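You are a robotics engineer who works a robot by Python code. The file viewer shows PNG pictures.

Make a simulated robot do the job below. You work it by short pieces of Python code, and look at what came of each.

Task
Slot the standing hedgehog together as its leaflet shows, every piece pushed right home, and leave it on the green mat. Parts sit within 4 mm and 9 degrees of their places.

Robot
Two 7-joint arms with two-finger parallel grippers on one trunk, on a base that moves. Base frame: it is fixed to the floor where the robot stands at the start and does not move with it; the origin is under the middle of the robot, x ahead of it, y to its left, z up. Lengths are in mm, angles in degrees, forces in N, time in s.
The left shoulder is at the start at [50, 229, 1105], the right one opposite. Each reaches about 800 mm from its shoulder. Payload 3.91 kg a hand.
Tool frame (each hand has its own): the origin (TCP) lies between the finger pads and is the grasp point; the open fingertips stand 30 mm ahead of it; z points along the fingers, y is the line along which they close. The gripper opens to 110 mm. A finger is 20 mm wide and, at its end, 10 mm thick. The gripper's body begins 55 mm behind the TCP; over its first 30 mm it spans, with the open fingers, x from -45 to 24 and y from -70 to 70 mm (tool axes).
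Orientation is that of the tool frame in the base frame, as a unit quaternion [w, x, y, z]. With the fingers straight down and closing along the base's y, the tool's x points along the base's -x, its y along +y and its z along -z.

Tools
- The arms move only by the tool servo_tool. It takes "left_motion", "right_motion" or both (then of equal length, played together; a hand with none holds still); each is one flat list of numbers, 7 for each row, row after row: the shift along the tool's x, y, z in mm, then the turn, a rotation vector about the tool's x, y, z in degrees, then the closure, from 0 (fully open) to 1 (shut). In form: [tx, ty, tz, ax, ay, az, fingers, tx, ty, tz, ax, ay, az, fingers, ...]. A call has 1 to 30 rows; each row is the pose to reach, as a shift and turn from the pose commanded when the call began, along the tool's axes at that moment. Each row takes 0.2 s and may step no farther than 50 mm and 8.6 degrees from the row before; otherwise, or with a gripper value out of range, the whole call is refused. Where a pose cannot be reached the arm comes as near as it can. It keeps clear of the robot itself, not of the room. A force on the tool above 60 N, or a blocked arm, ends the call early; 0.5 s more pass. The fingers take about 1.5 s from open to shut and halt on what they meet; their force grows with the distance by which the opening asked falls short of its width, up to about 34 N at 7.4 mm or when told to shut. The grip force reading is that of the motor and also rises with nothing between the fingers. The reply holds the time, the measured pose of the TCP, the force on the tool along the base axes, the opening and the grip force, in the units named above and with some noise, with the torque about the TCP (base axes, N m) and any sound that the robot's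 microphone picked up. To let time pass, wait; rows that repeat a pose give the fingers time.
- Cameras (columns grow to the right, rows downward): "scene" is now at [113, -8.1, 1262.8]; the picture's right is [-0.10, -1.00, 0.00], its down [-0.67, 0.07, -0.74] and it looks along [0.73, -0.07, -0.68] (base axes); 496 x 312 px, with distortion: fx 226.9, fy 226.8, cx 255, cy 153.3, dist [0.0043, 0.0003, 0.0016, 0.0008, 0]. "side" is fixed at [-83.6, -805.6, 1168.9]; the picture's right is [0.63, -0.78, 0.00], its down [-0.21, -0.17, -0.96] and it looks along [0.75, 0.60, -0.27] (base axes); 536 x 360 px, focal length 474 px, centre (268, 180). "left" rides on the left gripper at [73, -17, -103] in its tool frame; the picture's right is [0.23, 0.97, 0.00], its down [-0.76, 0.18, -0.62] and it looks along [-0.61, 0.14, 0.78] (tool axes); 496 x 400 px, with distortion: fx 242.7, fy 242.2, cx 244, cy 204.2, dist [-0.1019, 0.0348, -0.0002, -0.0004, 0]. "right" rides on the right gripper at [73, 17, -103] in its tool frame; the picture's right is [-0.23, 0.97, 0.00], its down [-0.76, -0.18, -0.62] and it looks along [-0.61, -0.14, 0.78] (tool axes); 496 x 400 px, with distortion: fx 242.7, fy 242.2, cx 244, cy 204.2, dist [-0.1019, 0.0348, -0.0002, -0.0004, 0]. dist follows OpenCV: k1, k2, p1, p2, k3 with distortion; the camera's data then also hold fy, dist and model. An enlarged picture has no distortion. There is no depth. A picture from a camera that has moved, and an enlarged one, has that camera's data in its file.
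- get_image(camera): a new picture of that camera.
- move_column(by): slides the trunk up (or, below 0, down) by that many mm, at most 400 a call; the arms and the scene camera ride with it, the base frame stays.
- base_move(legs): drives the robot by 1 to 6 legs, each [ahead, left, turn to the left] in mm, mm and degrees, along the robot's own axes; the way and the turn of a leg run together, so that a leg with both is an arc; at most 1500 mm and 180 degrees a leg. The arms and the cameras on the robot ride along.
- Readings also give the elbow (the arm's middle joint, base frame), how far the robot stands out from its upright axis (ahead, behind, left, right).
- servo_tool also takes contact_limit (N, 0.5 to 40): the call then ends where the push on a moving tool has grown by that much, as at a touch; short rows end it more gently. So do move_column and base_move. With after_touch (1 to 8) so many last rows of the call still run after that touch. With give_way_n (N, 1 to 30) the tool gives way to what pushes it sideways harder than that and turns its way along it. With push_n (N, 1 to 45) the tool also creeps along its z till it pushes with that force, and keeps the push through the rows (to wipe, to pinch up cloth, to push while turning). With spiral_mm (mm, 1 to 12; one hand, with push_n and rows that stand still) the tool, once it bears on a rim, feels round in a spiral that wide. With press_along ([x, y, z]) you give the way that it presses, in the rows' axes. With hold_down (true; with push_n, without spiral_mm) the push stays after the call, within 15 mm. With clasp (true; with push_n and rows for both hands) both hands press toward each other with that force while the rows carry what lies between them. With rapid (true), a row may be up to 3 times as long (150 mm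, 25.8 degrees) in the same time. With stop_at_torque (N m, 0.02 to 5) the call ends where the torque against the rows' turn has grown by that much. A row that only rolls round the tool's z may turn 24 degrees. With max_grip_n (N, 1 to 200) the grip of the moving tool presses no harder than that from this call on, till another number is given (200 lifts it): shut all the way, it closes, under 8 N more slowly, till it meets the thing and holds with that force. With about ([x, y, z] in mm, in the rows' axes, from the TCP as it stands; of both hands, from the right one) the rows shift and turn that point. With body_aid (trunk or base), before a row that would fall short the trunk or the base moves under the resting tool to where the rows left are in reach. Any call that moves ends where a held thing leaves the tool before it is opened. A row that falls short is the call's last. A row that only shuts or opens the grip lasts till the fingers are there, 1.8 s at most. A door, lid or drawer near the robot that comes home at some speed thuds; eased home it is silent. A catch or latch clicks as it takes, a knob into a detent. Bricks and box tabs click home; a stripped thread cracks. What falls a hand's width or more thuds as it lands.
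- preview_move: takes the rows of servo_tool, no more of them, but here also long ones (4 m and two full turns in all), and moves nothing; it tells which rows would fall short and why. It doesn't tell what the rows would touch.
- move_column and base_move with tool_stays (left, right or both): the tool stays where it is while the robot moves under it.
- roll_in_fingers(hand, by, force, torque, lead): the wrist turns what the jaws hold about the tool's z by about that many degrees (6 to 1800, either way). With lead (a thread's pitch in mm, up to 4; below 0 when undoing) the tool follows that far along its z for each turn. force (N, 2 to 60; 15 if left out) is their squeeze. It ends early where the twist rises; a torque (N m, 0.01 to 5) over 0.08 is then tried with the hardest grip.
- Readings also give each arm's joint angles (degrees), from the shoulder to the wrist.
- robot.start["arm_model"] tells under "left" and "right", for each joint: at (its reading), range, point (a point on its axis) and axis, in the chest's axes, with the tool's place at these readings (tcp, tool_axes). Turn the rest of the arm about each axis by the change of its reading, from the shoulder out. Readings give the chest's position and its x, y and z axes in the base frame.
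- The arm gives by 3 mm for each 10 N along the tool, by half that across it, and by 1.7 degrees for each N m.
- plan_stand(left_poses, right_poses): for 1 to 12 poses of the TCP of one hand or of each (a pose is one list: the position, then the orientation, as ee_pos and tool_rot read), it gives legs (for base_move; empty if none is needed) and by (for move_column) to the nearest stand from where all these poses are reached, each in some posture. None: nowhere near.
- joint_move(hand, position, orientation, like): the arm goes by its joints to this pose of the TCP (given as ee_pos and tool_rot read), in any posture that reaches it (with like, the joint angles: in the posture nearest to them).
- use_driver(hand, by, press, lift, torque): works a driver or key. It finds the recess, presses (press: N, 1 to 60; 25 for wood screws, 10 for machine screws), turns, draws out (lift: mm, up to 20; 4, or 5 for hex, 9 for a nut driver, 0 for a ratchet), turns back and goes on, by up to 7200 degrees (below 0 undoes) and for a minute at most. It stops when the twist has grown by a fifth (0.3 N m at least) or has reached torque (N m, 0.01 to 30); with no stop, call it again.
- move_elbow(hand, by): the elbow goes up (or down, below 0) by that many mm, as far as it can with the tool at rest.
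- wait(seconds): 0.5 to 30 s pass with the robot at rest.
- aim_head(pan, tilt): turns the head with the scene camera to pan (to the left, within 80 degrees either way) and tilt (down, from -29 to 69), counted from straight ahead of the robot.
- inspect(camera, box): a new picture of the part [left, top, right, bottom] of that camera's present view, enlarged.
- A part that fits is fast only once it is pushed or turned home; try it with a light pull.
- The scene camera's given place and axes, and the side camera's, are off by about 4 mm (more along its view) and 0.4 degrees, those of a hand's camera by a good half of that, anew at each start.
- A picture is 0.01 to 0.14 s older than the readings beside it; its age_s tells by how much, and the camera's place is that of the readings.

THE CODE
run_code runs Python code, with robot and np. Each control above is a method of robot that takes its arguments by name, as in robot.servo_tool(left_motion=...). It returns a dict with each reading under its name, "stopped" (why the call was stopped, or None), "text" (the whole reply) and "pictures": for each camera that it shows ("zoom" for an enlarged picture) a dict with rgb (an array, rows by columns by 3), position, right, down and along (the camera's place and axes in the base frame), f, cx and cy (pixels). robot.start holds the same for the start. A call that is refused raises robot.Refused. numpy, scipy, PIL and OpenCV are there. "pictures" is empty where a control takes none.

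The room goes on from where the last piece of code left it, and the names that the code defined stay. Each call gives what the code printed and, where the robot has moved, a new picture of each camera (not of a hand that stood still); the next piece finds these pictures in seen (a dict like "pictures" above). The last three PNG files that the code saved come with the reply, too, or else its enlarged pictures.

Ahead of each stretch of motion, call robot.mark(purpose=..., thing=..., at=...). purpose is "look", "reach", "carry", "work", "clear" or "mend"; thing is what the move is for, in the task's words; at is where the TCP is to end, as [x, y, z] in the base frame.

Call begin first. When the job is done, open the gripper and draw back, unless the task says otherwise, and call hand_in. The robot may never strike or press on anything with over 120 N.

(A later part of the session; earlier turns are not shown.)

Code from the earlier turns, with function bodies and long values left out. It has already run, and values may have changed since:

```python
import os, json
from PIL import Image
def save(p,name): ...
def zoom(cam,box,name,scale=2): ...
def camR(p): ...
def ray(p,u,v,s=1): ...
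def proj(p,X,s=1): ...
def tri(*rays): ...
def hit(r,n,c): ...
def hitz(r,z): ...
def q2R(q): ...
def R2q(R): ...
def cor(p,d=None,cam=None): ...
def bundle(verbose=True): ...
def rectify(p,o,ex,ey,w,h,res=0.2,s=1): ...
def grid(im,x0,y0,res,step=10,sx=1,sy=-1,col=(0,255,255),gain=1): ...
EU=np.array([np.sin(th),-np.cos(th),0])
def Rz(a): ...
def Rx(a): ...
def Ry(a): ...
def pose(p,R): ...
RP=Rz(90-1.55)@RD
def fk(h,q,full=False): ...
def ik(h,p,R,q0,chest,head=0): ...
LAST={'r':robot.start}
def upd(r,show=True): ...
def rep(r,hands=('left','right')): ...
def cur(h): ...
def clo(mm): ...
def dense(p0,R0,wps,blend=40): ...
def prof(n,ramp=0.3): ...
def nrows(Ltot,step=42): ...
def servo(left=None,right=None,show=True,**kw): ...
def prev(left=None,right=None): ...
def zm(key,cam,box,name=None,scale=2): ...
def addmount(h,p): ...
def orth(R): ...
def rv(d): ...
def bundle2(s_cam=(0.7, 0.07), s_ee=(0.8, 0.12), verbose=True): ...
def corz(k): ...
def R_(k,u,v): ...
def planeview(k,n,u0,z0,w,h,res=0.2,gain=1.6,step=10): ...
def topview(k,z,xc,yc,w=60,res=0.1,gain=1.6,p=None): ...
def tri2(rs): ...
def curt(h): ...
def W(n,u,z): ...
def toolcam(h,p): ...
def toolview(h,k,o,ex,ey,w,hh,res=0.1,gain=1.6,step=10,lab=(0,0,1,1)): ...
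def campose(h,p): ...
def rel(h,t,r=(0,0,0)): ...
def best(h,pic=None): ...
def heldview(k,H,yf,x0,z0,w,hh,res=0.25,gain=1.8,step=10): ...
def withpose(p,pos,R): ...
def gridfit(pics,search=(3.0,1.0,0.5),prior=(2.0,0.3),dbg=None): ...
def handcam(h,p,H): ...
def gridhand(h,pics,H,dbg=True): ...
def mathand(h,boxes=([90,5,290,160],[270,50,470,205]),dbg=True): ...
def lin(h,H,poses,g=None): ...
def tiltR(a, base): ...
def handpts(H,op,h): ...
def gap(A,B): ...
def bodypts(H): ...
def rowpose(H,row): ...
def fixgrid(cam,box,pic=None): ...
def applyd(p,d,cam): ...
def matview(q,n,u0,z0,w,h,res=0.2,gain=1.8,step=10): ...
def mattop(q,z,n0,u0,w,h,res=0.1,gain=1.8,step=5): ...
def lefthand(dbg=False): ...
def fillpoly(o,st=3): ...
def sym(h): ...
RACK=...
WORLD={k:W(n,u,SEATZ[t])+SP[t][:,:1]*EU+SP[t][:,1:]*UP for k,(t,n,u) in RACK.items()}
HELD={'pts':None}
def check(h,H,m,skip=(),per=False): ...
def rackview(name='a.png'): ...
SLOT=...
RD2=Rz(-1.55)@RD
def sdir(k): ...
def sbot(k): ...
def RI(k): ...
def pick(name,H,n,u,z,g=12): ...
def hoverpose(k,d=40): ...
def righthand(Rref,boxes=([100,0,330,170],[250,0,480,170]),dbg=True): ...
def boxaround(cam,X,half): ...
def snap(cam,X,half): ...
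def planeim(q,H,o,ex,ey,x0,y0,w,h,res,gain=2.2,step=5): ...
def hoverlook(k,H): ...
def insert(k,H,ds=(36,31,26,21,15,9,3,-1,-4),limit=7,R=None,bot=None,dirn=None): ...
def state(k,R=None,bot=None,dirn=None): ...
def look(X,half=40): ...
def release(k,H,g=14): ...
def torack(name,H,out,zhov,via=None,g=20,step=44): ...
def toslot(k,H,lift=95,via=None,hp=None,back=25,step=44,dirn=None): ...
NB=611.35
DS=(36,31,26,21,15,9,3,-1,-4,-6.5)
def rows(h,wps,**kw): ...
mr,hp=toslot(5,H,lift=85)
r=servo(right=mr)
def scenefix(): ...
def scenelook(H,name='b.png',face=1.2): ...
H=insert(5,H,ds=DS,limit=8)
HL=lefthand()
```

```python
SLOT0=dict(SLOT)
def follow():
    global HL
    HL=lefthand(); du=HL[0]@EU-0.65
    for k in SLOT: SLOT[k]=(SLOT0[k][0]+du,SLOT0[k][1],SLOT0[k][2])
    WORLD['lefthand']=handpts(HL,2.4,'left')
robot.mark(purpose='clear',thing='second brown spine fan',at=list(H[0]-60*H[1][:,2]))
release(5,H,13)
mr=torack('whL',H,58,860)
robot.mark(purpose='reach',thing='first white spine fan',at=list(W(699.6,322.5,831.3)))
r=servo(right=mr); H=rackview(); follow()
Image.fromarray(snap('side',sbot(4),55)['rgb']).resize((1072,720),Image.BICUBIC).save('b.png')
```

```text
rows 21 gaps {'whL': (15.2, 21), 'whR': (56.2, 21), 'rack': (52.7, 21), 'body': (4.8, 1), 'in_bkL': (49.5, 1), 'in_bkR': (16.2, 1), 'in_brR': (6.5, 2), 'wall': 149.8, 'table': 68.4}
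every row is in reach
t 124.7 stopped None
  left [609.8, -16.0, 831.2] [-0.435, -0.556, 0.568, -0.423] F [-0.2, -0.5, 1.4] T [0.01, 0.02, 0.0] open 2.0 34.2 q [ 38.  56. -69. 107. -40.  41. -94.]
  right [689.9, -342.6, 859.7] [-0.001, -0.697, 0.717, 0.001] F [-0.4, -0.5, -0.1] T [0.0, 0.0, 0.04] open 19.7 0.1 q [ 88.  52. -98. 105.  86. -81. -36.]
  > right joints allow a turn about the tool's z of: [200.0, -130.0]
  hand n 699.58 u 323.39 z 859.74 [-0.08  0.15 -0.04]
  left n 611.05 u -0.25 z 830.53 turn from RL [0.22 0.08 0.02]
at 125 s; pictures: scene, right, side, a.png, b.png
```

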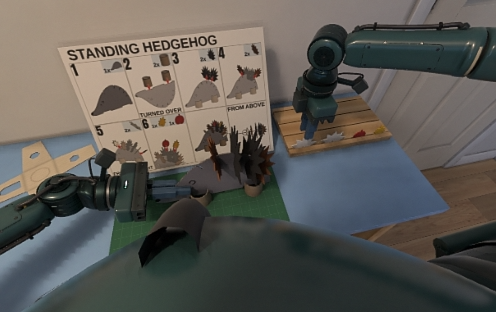

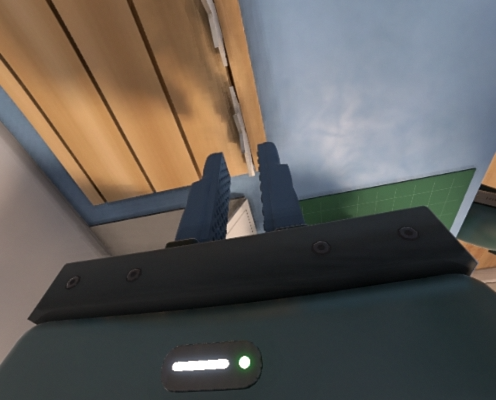

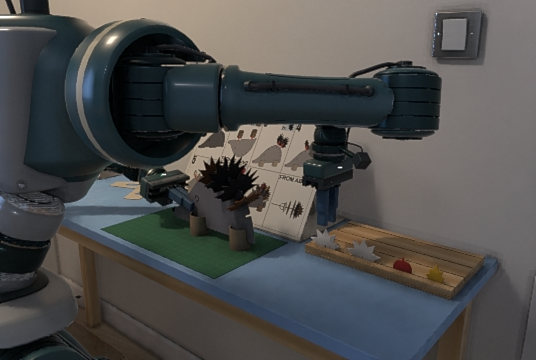

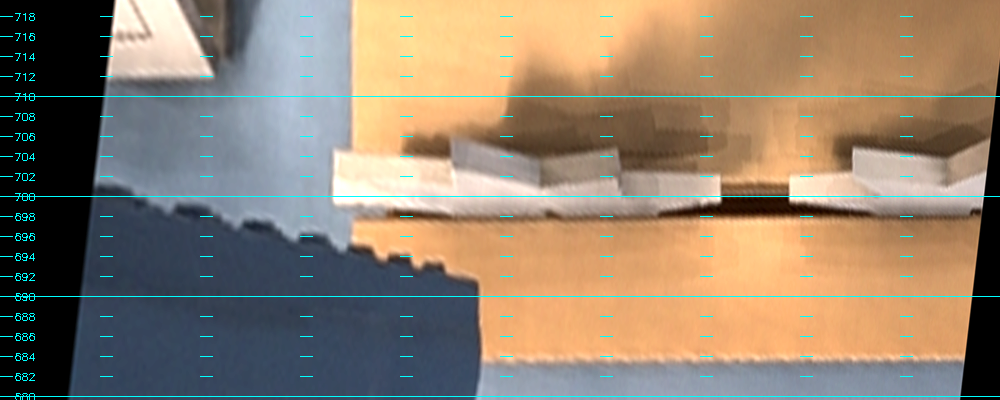

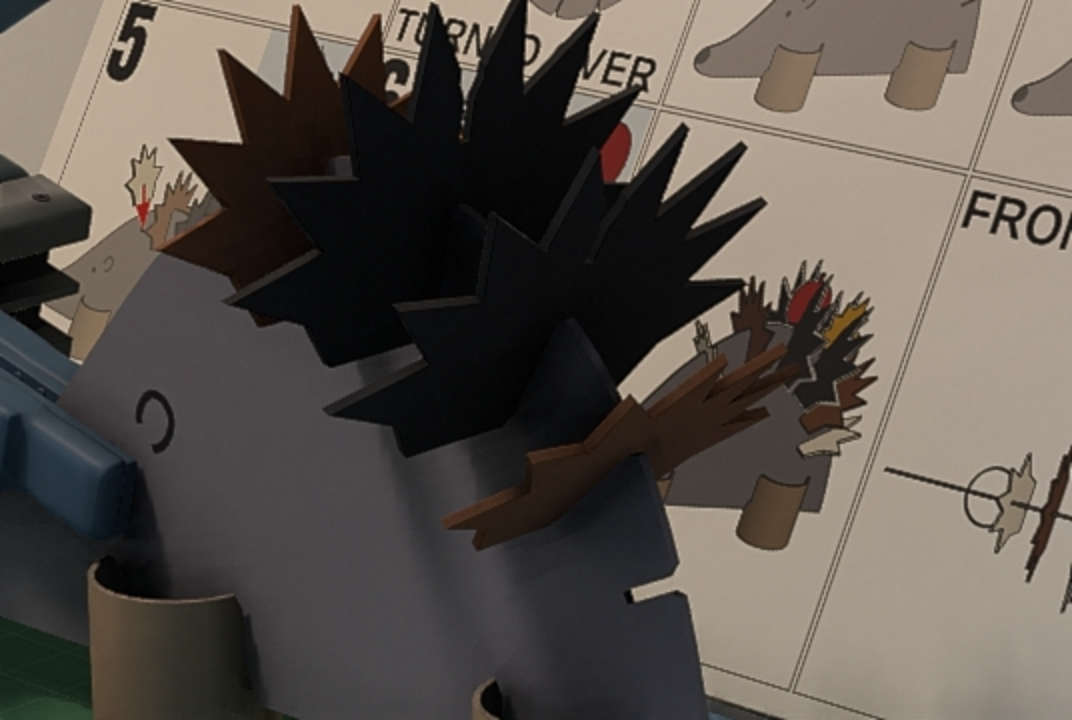

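```python
RACK['whL']=('white',699.65,323.5)
H=pick('whL',H,699.65,323.5,831.2)
mr,hp=toslot(1,H,lift=70,via=[(W(645,235,1035),Rz(-50)@RP),(W(611,90,1062),tiltR(-12,RD2))],back=45)
m2=lin('right',H,[hoverpose(1,0)]); 
Hs=hoverpose(1,0); print('gap to left hand when seated',gap(WORLD['lefthand'],handpts(Hs,14,'right')))
prev(right=np.vstack([mr,m2]))
```

```text
rows 4 gaps {'whR': (40.1, 4), 'leaflet': (54.7, 4), 'rack': (23.9, 4), 'wall': 152.2, 'table': 39.6}
t 126.5 stopped None
  right [689.3, -339.6, 830.2] [0.0, -0.697, 0.717, -0.002] F [-0.5, 0.1, -0.2] T [-0.01, -0.05, -0.02] open 2.0 34.6 q [  87.   52. -102.  104.   85.  -77.  -36.]
  > left_mean force: [0.15, 0.02, -0.12]
  > right_mean force: [-0.05, 0.17, -0.2]
  > right joints allow a turn about the tool's z of: [210.0, -130.0]
  gripped at n 699.47 u 321.90 z 831.18
  rows 25 gaps {'whR': (13.7, 1), 'leaflet': (45.0, 1), 'rack': (2.2, 1), 'body': (10.1, 25), 'lefthand': (32.3, 25), 'in_bkL': (29.7, 16), 'in_bkR': (44.8, 14), 'in_brL': (30.4, 20), 'wall': 152.6, 'table': 5.4}
every row is in reach
gap to left hand when seated 22.641305722431035
every row is in reach
at 127 s; pictures: scene, right, side
```

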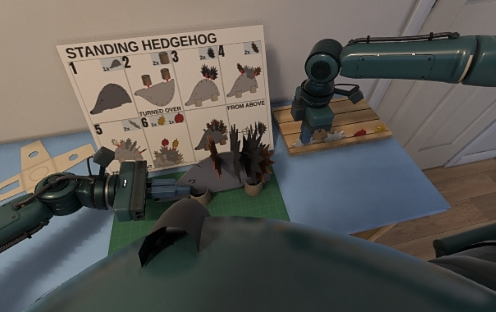

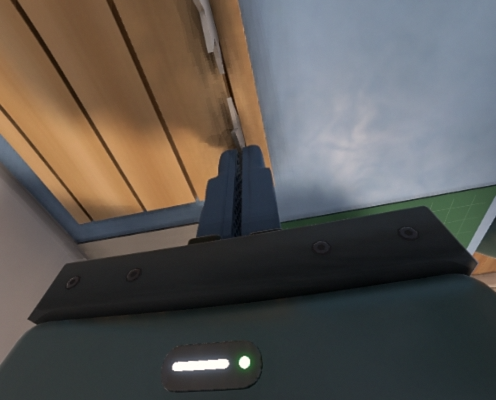

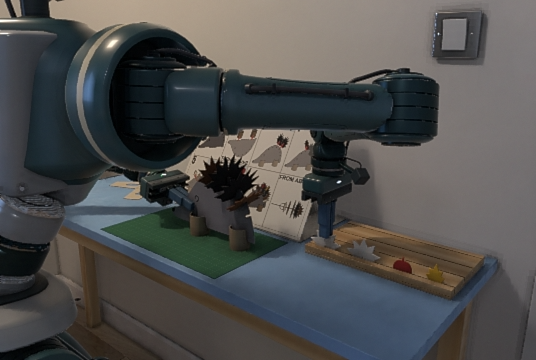

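```python
robot.mark(purpose='carry',thing='first white spine fan',at=list(hp[0]))
r=servo(right=mr); follow(); H=righthand(RI(1)); hoverlook(1,H); print(r['right_elbow'],r['chest position'])
Image.fromarray(snap('scene',sbot(1)+30*sdir(1),70)['rgb']).resize((992,624),Image.BICUBIC).save('b.png')
```

```text
t 131.8 stopped None
  left [609.8, -16.0, 831.3] [-0.435, -0.556, 0.568, -0.423] F [0.5, -0.3, 0.1] T [-0.03, 0.0, -0.01] open 2.0 34.0 q [ 38.  56. -69. 107. -40.  40. -94.]
  right [609.8, -39.6, 962.8] [-0.003, 0.011, 0.969, -0.248] F [0.7, -0.5, -0.3] T [-0.01, -0.02, -0.02] open 2.2 34.5 q [ 112.  -15. -109.   78.  116. -101.   86.]
  > right joints allow a turn about the tool's z of: [90.0, -260.0]
  left n 611.08 u -0.29 z 830.54 turn from RL [0.22 0.09 0.01]
  grid: 1158 samples, median 0.04 mm, change [ 1.42  0.59 -0.09 -0.02 -0.   -0.15]
  right n 610.90 u 23.48 z 963.06 turn [0.19 0.03 0.08]
  expected in tool axes: slot bottom [-0.44  1.48 90.21] mouth [-0.44  1.53 74.21] fan seat [ 0.   0.  49.7]
[567.1, -233.2, 1213.1] [241.1, -100.3, 1107.1]
at 132 s; pictures: scene, right, side, a.png, c.png, b.png
```

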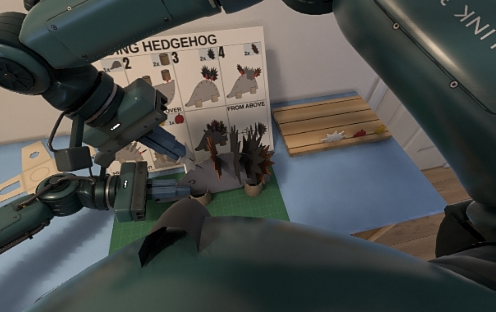

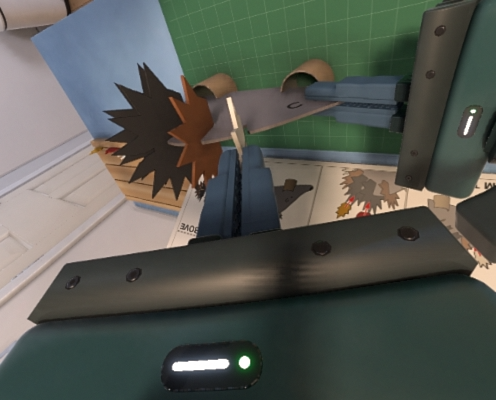

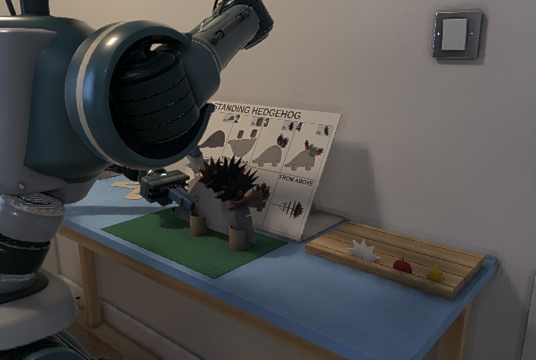

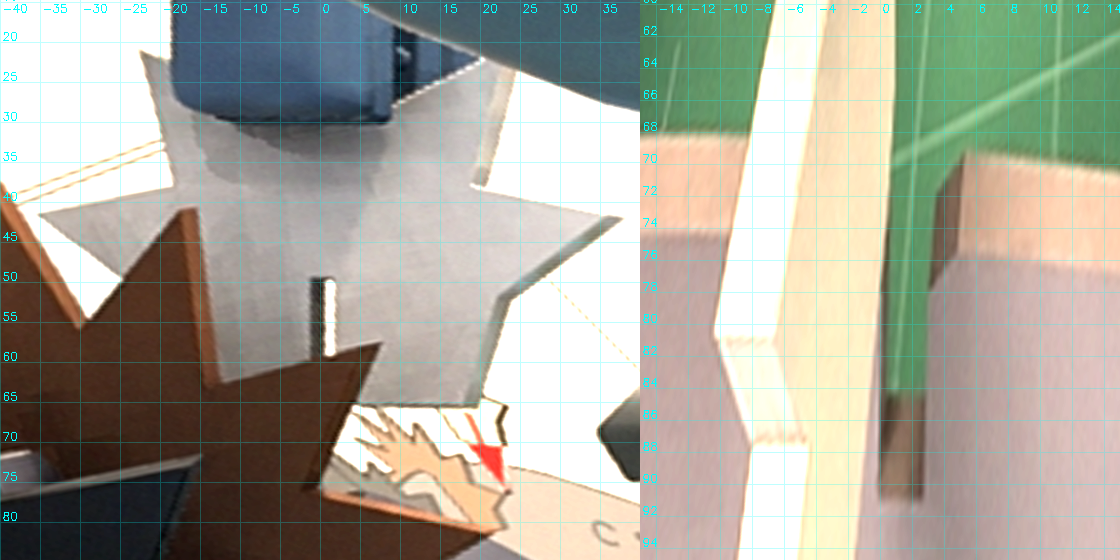

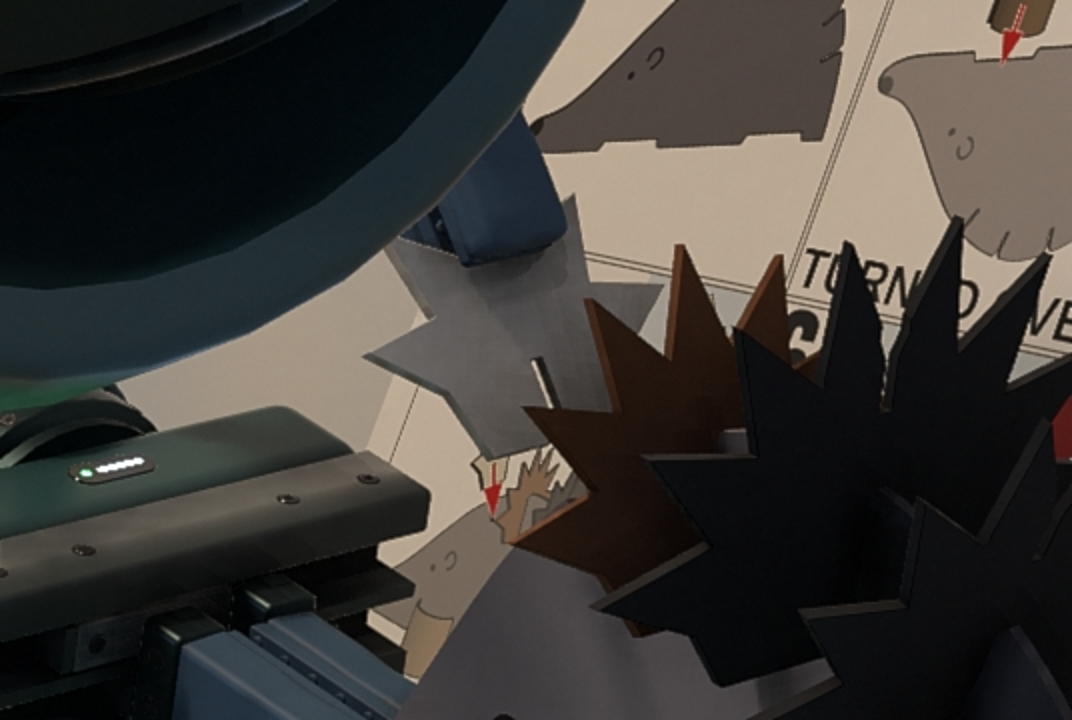

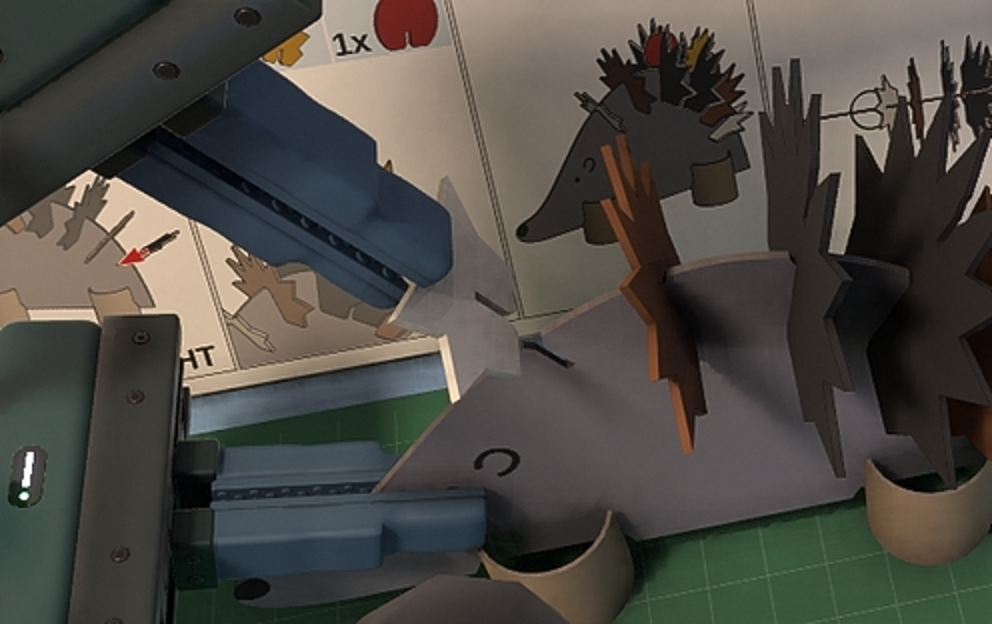

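```python
HELD['seat']=np.array([0.35,0.1,49.4])
robot.mark(purpose='work',thing='first white spine fan into the first slot',at=list(hoverpose(1,0)[0]))
H=insert(1,H,ds=DS,limit=8); HL=lefthand()
Image.fromarray(snap('scene',sbot(1)+10*sdir(1),42)['rgb']).resize((992,624),Image.BICUBIC).save('a.png')
```

```text
t 134.6 stopped stopped in row 10 (right hand): the force on the tool changed by as much as was asked; the commanded pose now lies on the row's line, as far along as the tool got
  left [609.6, -16.0, 831.2] [-0.434, -0.556, 0.569, -0.424] F [0.2, 0.4, -0.3] T [-0.01, -0.04, 0.01] open 2.0 34.2 q [ 38.  56. -69. 107. -40.  41. -94.]
  right [609.7, -58.9, 926.9] [-0.003, 0.011, 0.969, -0.248] F [0.6, 0.5, 1.7] T [-0.05, 0.01, 0.03] open 2.2 33.8 q [ 109.  -12. -112.   83.  112.  -97.   88.]
  > right joints allow a turn about the tool's z of: [90.0, -260.0]
  > stopped in row 10 (right hand): the force on the tool changed by as much as was asked; the commanded pose now lies on the row's line, as far along as the tool got
  grid: 1008 samples, median 0.03 mm, change [ 0.97  0.44 -0.38 -0.05  0.04 -0.07]
  right n 611.07 u 41.94 z 926.01 turn [ 0.18 -0.02  0.1 ]
  seat error (tool axes) [0.58 0.3  0.54] force (tool axes) [-0.59 -0.37 -1.74]
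  left n 610.89 u -0.25 z 830.51 turn from RL [ 0.22  0.01 -0.04]
at 135 s; pictures: scene, right, side, a.png
```

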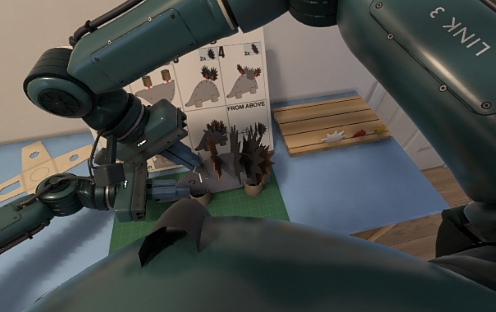

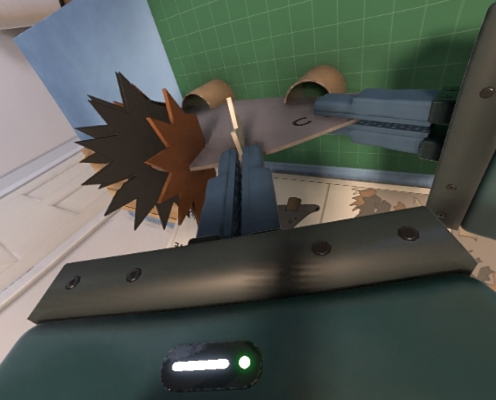

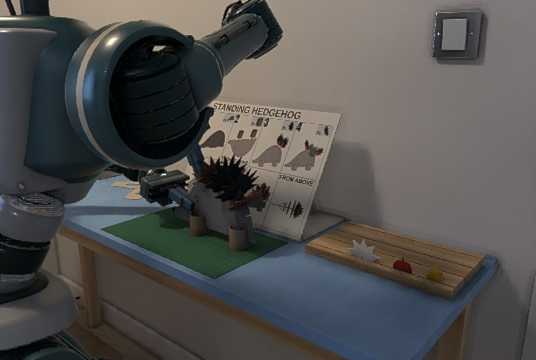

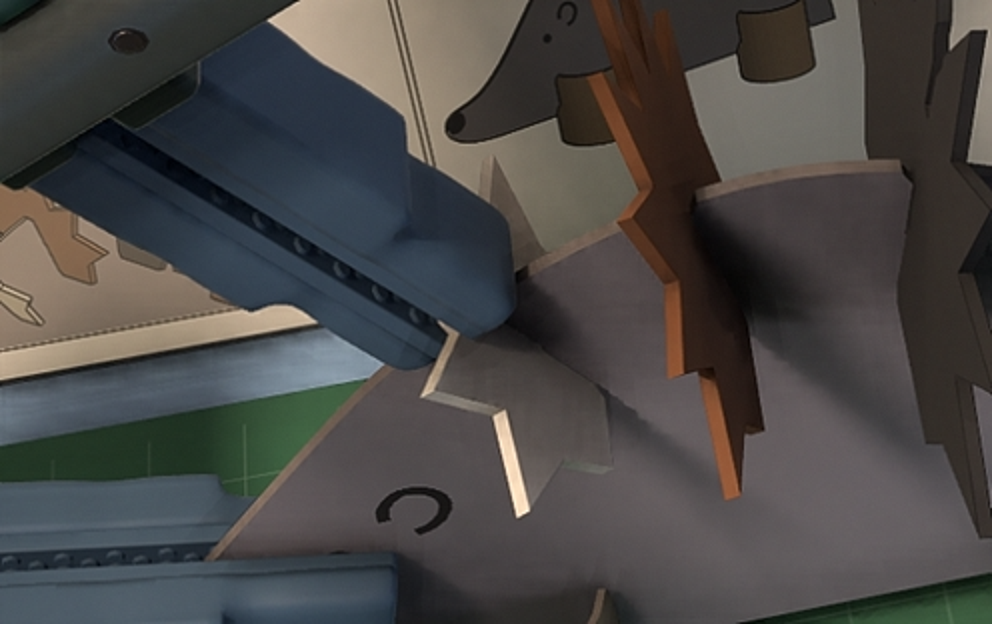

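```python
robot.mark(purpose='clear',thing='first white spine fan',at=list(H[0]-55*H[1][:,2]))
release(1,H,12)
mr=torack('whR',H,55,860,via=[(W(611,85,1030),tiltR(-12,RD2)),(W(650,240,1010),Rz(-50)@RP)])
```

```text
rows 24 gaps {'whR': (15.2, 24), 'rack': (52.7, 24), 'body': (6.6, 1), 'lefthand': (22.9, 3), 'in_bkL': (30.6, 10), 'in_bkR': (49.9, 12), 'in_brL': (24.7, 1), 'in_whL': (6.0, 1), 'wall': 152.4, 'table': 68.4}
every row is in reach
at 135 s; pictures: scene, right, side
```

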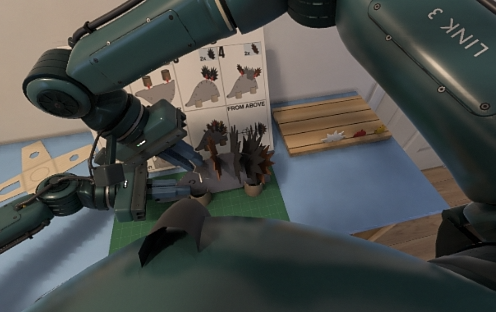

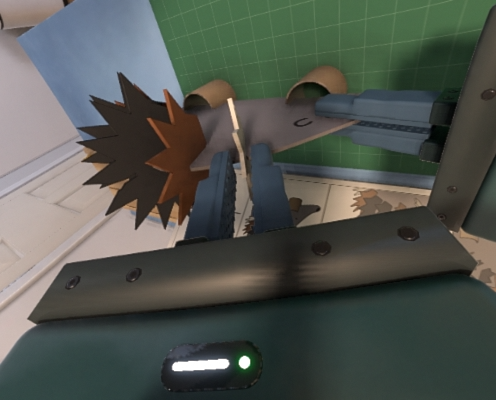

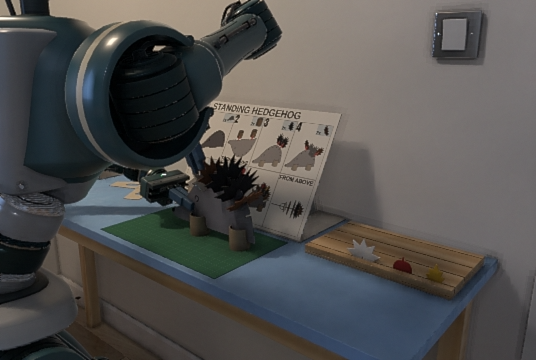

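```python
robot.mark(purpose='reach',thing='second white spine fan',at=list(W(699.6,407.5,831.3)))
r=servo(right=mr); H=rackview(); follow()
```

```text
t 140.2 stopped None
  left [609.8, -16.0, 831.2] [-0.435, -0.555, 0.569, -0.423] F [-0.7, -0.9, 0.6] T [0.01, -0.01, 0.03] open 2.0 34.6 q [ 38.  56. -69. 106. -40.  41. -94.]
  right [687.7, -424.6, 859.9] [-0.002, -0.698, 0.716, 0.0] F [0.4, 0.1, -0.2] T [0.01, -0.01, -0.03] open 20.3 0.0 q [  93.   63. -105.  102.   89.  -78.  -49.]
  > right joints allow a turn about the tool's z of: [220.0, -120.0]
  hand n 699.23 u 408.31 z 860.72 [-0.2   0.12  0.11]
  left n 611.03 u -0.25 z 830.52 turn from RL [0.22 0.09 0.01]
at 140 s; pictures: scene, right, side, a.png
```

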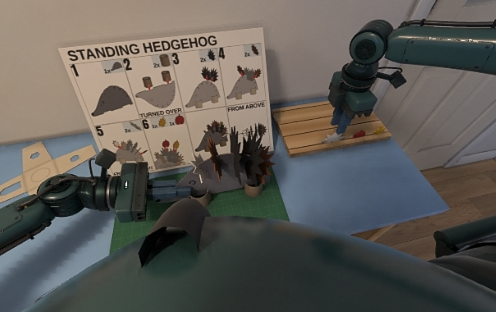

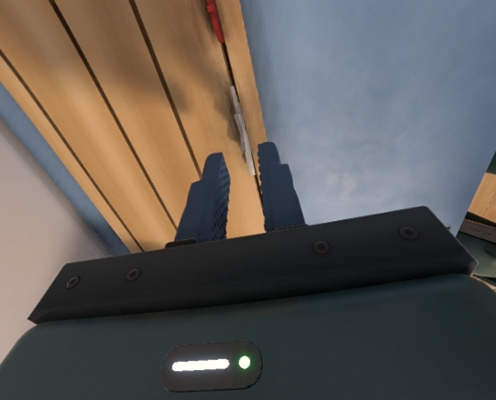

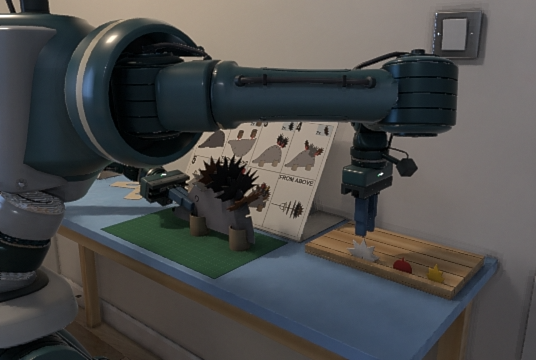

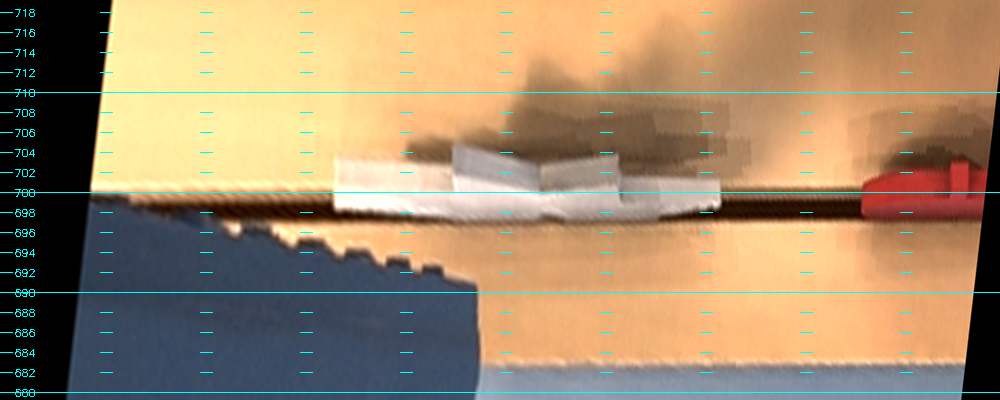

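```python
RACK['whR']=('white',698.75,408.4)
H=pick('whR',H,698.75,408.4,832.2); HELD['seat'][2]=49.8
mr,hp=toslot(6,H,lift=60)
prev(right=np.vstack([mr,lin('right',H,[hoverpose(6,0)])]))
```

```text
rows 4 gaps {'apple': (55.7, 4), 'rack': (24.9, 4), 'wall': 152.6, 'table': 40.6}
t 142.3 stopped None
  right [687.4, -426.1, 833.3] [-0.002, -0.697, 0.717, 0.0] F [-0.5, 0.7, -0.3] T [0.06, -0.03, 0.0] open 2.1 34.3 q [  90.   62. -105.  101.   87.  -75.  -49.]
  > left_mean force: [0.02, -0.18, -0.1]
  > right_mean force: [-0.12, 0.09, 0.21]
  > right joints allow a turn about the tool's z of: [220.0, -120.0]
  gripped at n 699.84 u 407.81 z 833.35
  rows 22 gaps {'apple': (28.2, 1), 'rack': (2.0, 1), 'body': (5.7, 22), 'in_bkR': (58.0, 22), 'in_brR': (30.5, 22), 'wall': 137.0, 'table': 6.7}
every row is in reach
every row is in reach
at 142 s; pictures: scene, right, side
```

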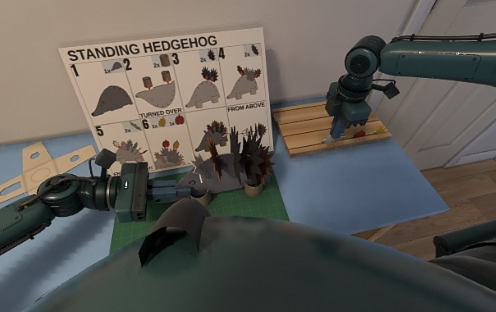

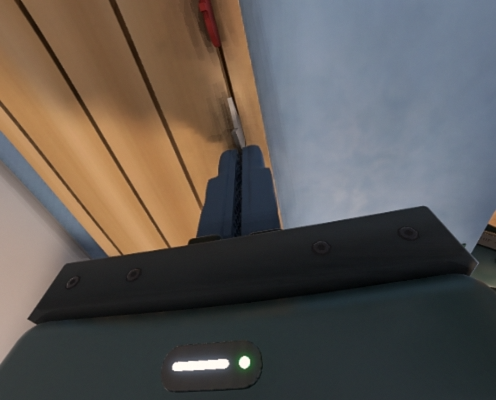

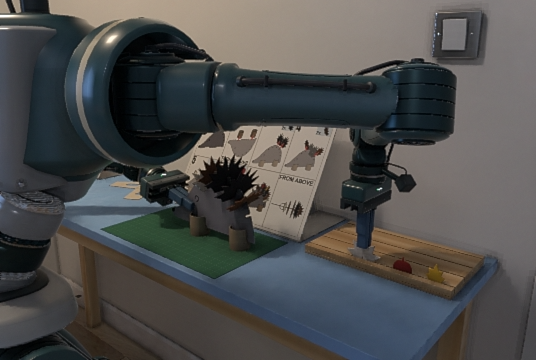

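```python
robot.mark(purpose='carry',thing='second white spine fan',at=list(hp[0]))
r=servo(right=mr); follow(); H=righthand(RI(6)); hoverlook(6,H); scenelook(H); print(r['right_elbow'],r['chest position'])
```

```text
t 147.1 stopped None
  left [609.8, -16.0, 831.2] [-0.435, -0.555, 0.569, -0.423] F [-0.6, 0.4, -0.2] T [-0.02, 0.02, 0.01] open 2.0 33.6 q [ 39.  56. -69. 107. -40.  40. -94.]
  right [602.9, -279.1, 874.2] [0.009, 0.012, 0.848, 0.53] F [0.3, 0.1, -0.6] T [-0.04, -0.01, 0.0] open 2.1 33.7 q [  74.   75. -101.  115.  150.  -41.   -5.]
  > right joints allow a turn about the tool's z of: [180.0, -170.0]
  left n 611.03 u -0.25 z 830.51 turn from RL [0.22 0.08 0.  ]
  grid: 1050 samples, median 0.04 mm, change [ 1.39 -1.48 -0.33 -0.02  0.08 -0.1 ]
  right n 611.18 u 264.39 z 873.57 turn [ 0.35 -0.1  -0.27]
  expected in tool axes: slot bottom [ 0.27  0.31 90.15] mouth [ 0.19  0.41 74.15] fan seat [ 0.   0.  49.8]
  grid: 495 samples, median 0.03 mm, change [ 1.42  0.2   0.07  0.04  0.03 -0.17]
[383.7, -627.7, 1073.3] [240.3, -100.4, 1106.4]
at 147 s; pictures: scene, right, side, a.png, c.png, b.png
```

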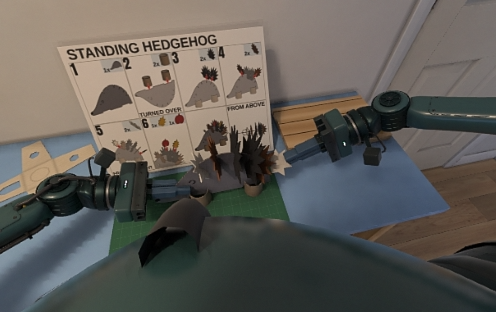

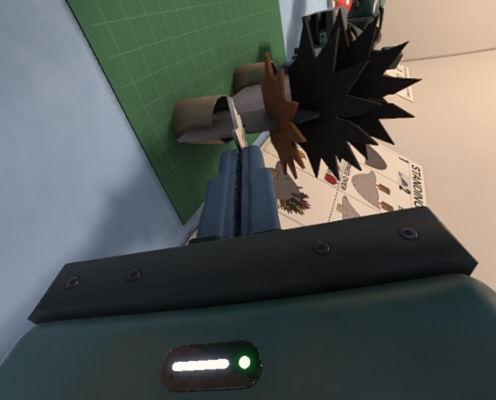

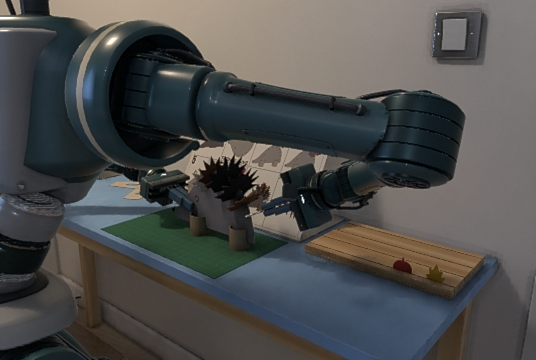

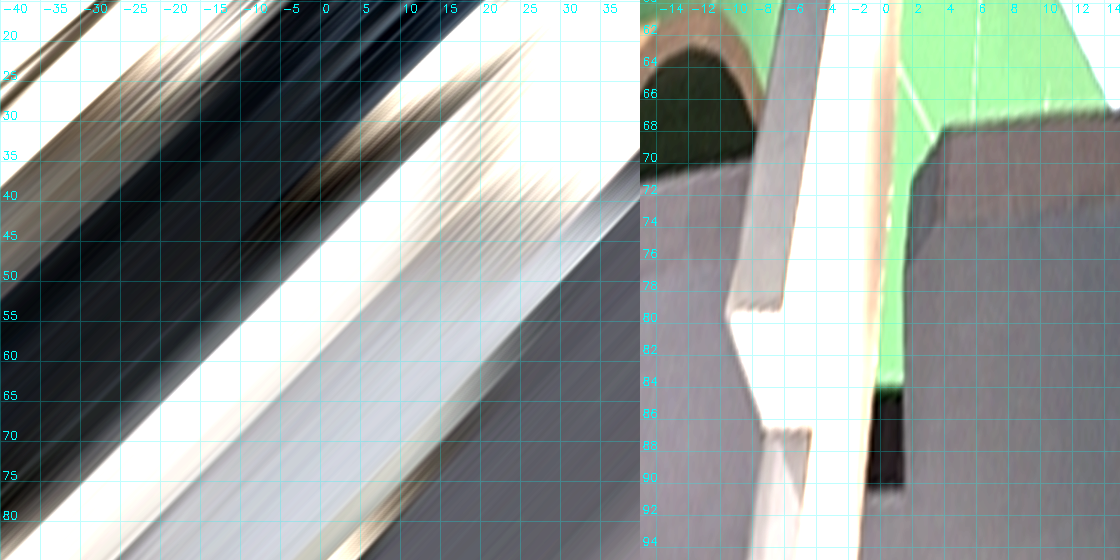

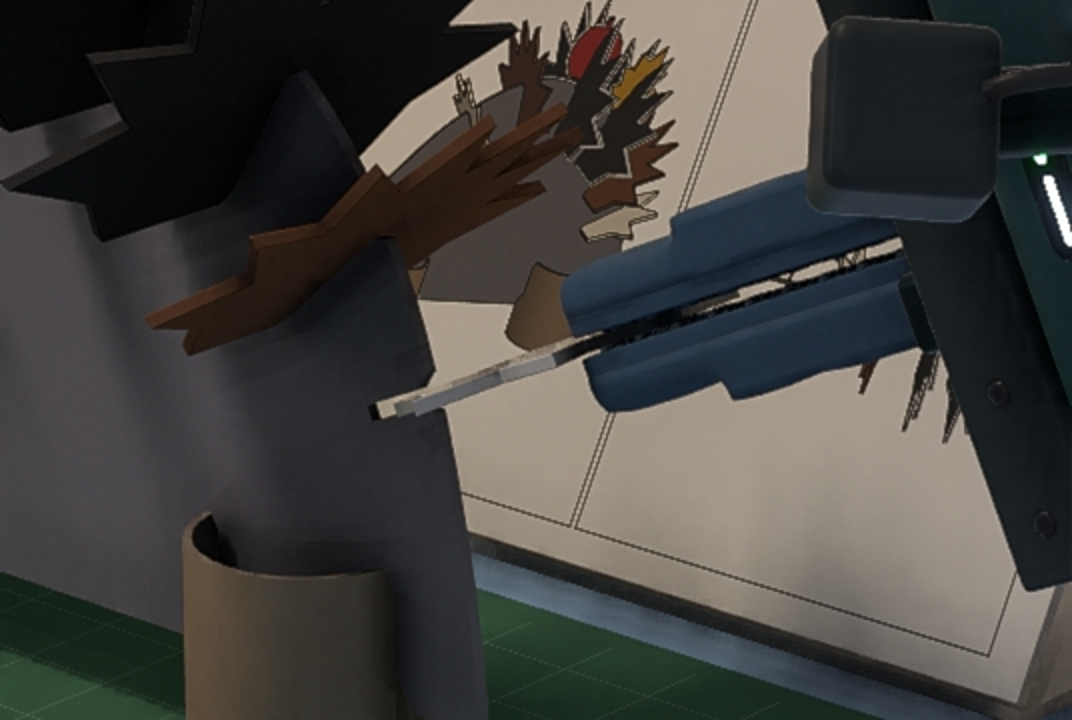

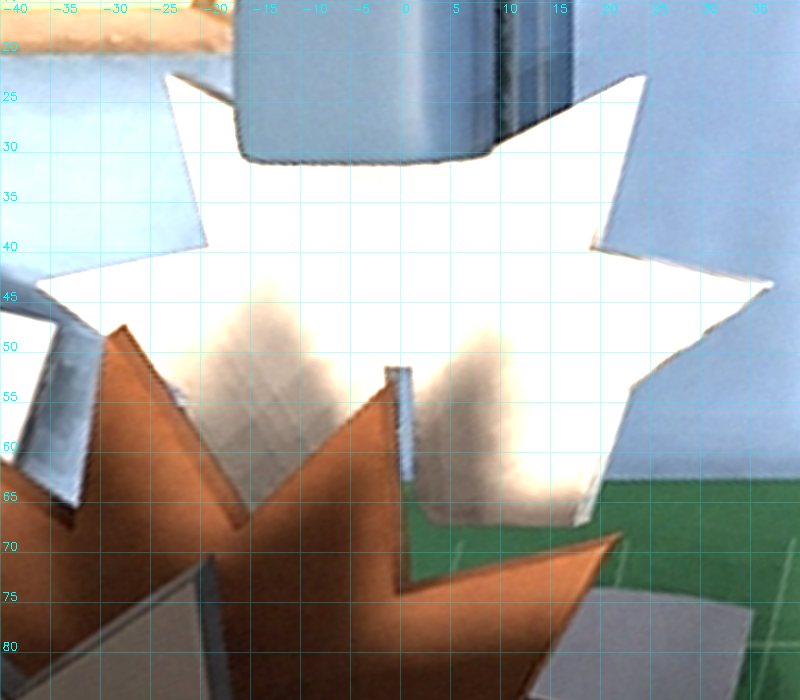

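```python
HELD['seat']=np.array([-0.15,0.3,51.4])
robot.mark(purpose='work',thing='second white spine fan into the sixth slot',at=list(hoverpose(6,0)[0]))
H=insert(6,H,ds=DS+(-8.5,),limit=7); HL=lefthand()
Image.fromarray(snap('side',sbot(6)+[0,30,0],60)['rgb']).resize((1072,720),Image.BICUBIC).save('a.png')
```

```text
t 149.2 stopped stopped in row 7 (right hand): the force on the tool changed by as much as was asked; the commanded pose now lies on the row's line, as far along as the tool got
  left [609.6, -16.0, 831.3] [-0.435, -0.555, 0.569, -0.423] F [-0.4, -0.2, 0.5] T [0.02, 0.0, 0.0] open 2.0 33.8 q [ 39.  56. -69. 107. -40.  40. -94.]
  right [602.9, -256.9, 861.6] [0.008, 0.012, 0.849, 0.528] F [-0.3, 1.0, 1.1] T [0.01, 0.03, 0.0] open 2.1 34.7 q [  77.   71. -106.  116.  150.  -36.   -4.]
  > right joints allow a turn about the tool's z of: [180.0, -180.0]
  > stopped in row 7 (right hand): the force on the tool changed by as much as was asked; the commanded pose now lies on the row's line, as far along as the tool got
  grid: 1010 samples, median 0.03 mm, change [ 0.89 -0.77  0.02 -0.01  0.07 -0.12]
  right n 610.60 u 240.54 z 862.05 turn [-0.06  0.03 -0.22]
  seat error (tool axes) [  0.44  -0.37 -12.26] force (tool axes) [0.33 1.43 0.4 ]
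  left n 610.85 u -0.27 z 830.55 turn from RL [ 0.2   0.1  -0.03]
at 149 s; pictures: scene, right, side, a.png
```

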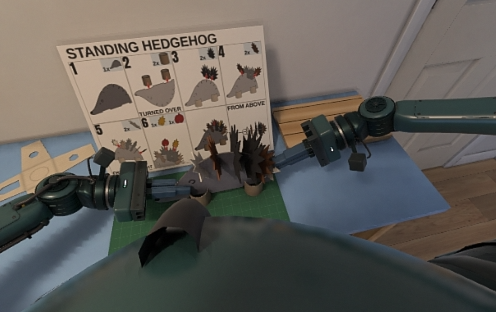

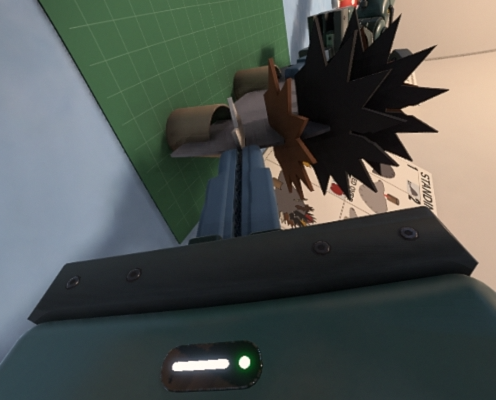

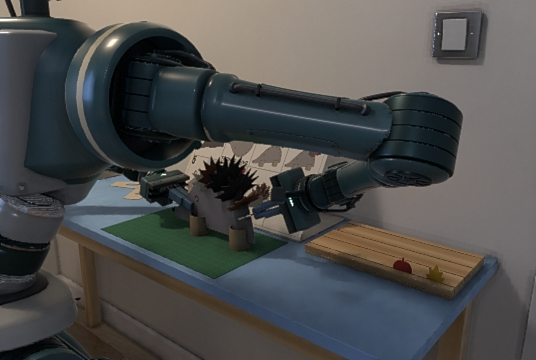

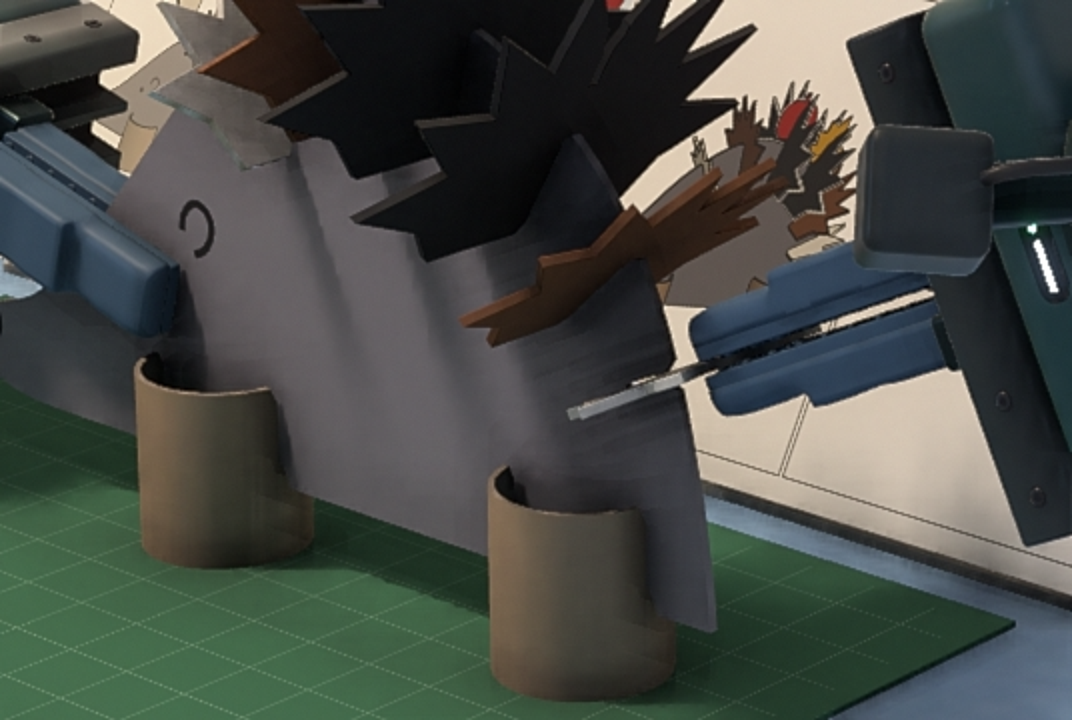

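```python
X=H[0]+H[1]@HELD['seat']; qr=handcam('right',snap('right',X,50),H)
xb=(W(NB-1.25,*SLOT[6][:2])-H[0])@H[1][:,0]
Image.fromarray(planeim(qr,H,[xb,0,0],[0,1,0],[0,0,1],-15,35,30,40,0.05,gain=1.3,step=2)).save('a.png')
Image.fromarray(snap('side',X,22)['rgb']).resize((1072,720),Image.BICUBIC).save('c.png')
scenelook(H); print(H[1].T@(sbot(6)-H[0]), H[1].T@np.array(LAST['r']['right_torque']))
```

```text
grid: 504 samples, median 0.03 mm, change [ 1.49  0.16  0.01  0.04  0.04 -0.17]
[-0.55  0.68 63.66] [-0.01  0.01  0.03]
at 149 s; pictures: a.png, c.png, b.png
```

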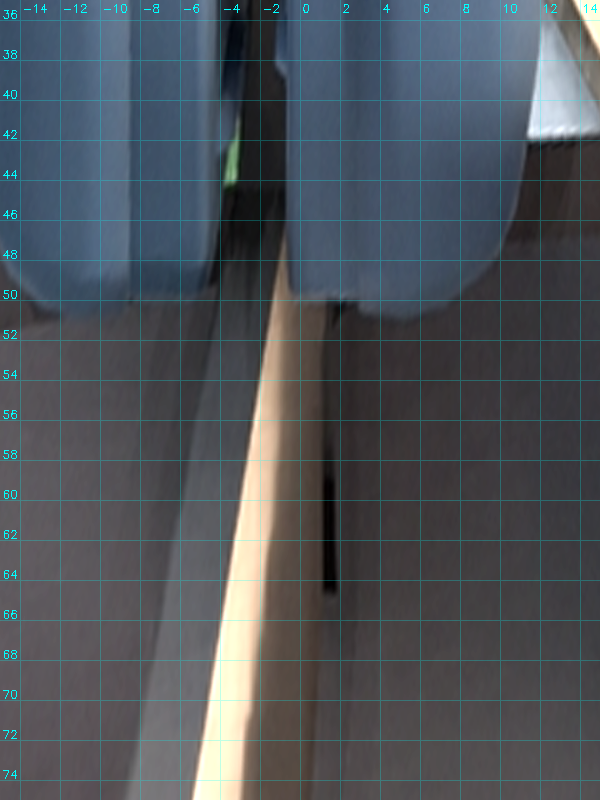

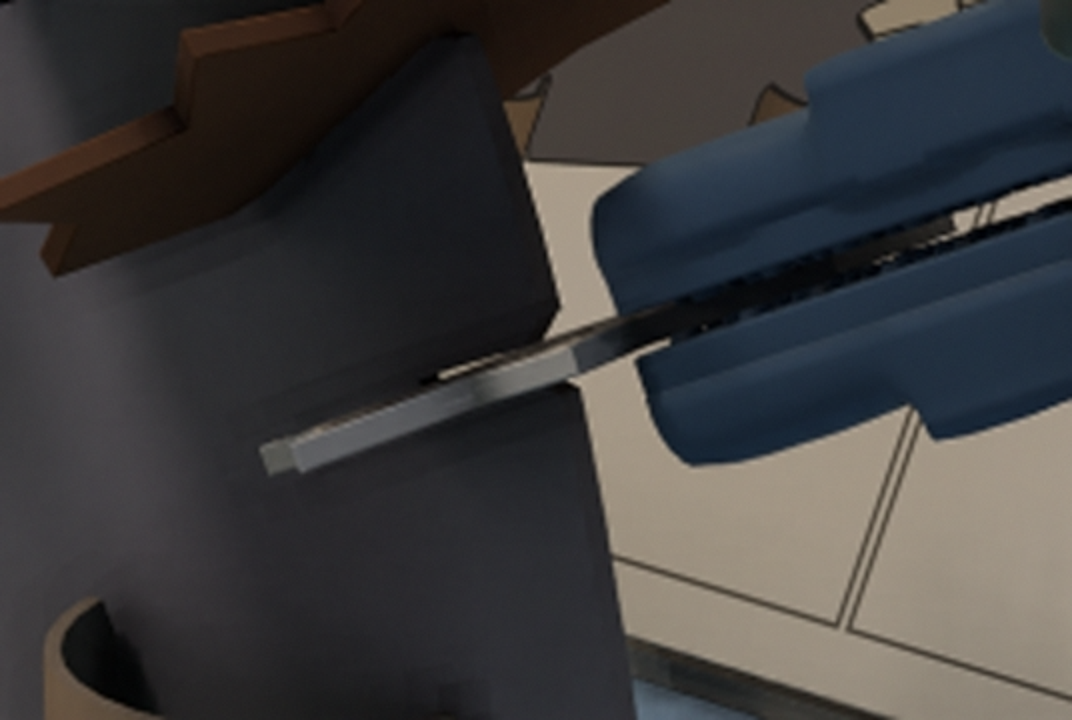

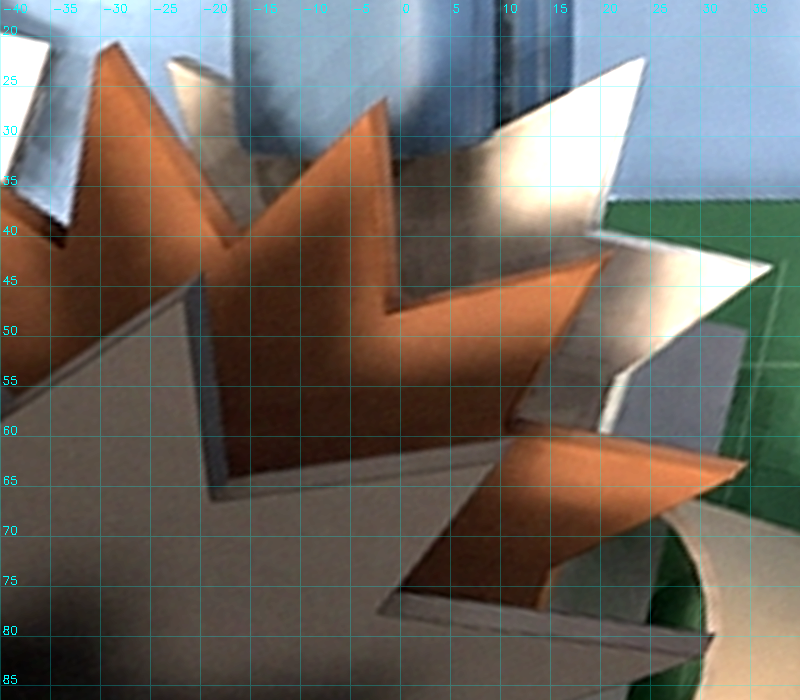

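```python
robot.mark(purpose='work',thing='second white spine fan into the sixth slot',at=list(hoverpose(6,0)[0]))
r=servo(right=[[-0.2,0.8,z,0,0,0,1] for z in (0.5,4,8,12,15,18,20.5)],contact_limit=7); H=state(6); HL=lefthand()
Image.fromarray(snap('side',sbot(6)+[0,30,0],60)['rgb']).resize((1072,720),Image.BICUBIC).save('a.png')
```

```text
t 151.0 stopped stopped in row 6 (right hand): the force on the tool changed by as much as was asked; the commanded pose now lies on the row's line, as far along as the tool got
  left [610.2, -16.3, 831.6] [-0.434, -0.556, 0.568, -0.424] F [0.0, 0.4, -0.2] T [-0.04, 0.02, 0.02] open 2.0 33.9 q [ 39.  57. -69. 107. -40.  40. -94.]
  right [605.3, -243.3, 856.2] [0.008, 0.012, 0.85, 0.527] F [-0.7, -0.9, 0.4] T [0.01, 0.01, 0.04] open 2.1 33.8 q [  74.   69. -103.  116.  147.  -34.   -2.]
  > right joints allow a turn about the tool's z of: [180.0, -180.0]
  > stopped in row 6 (right hand): the force on the tool changed by as much as was asked; the commanded pose now lies on the row's line, as far along as the tool got
  grid: 991 samples, median 0.03 mm, change [ 0.45 -0.62  0.75  0.02  0.   -0.1 ]
  right n 611.52 u 228.11 z 856.95 turn [-0.16  0.02 -0.22]
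  seat error (tool axes) [-0.49  0.48  1.14] force (tool axes) [ 0.68 -0.05 -1.  ]
  left n 611.10 u -1.14 z 830.56 turn from RL [0.23 0.09 0.1 ]
at 151 s; pictures: scene, right, side, a.png
```

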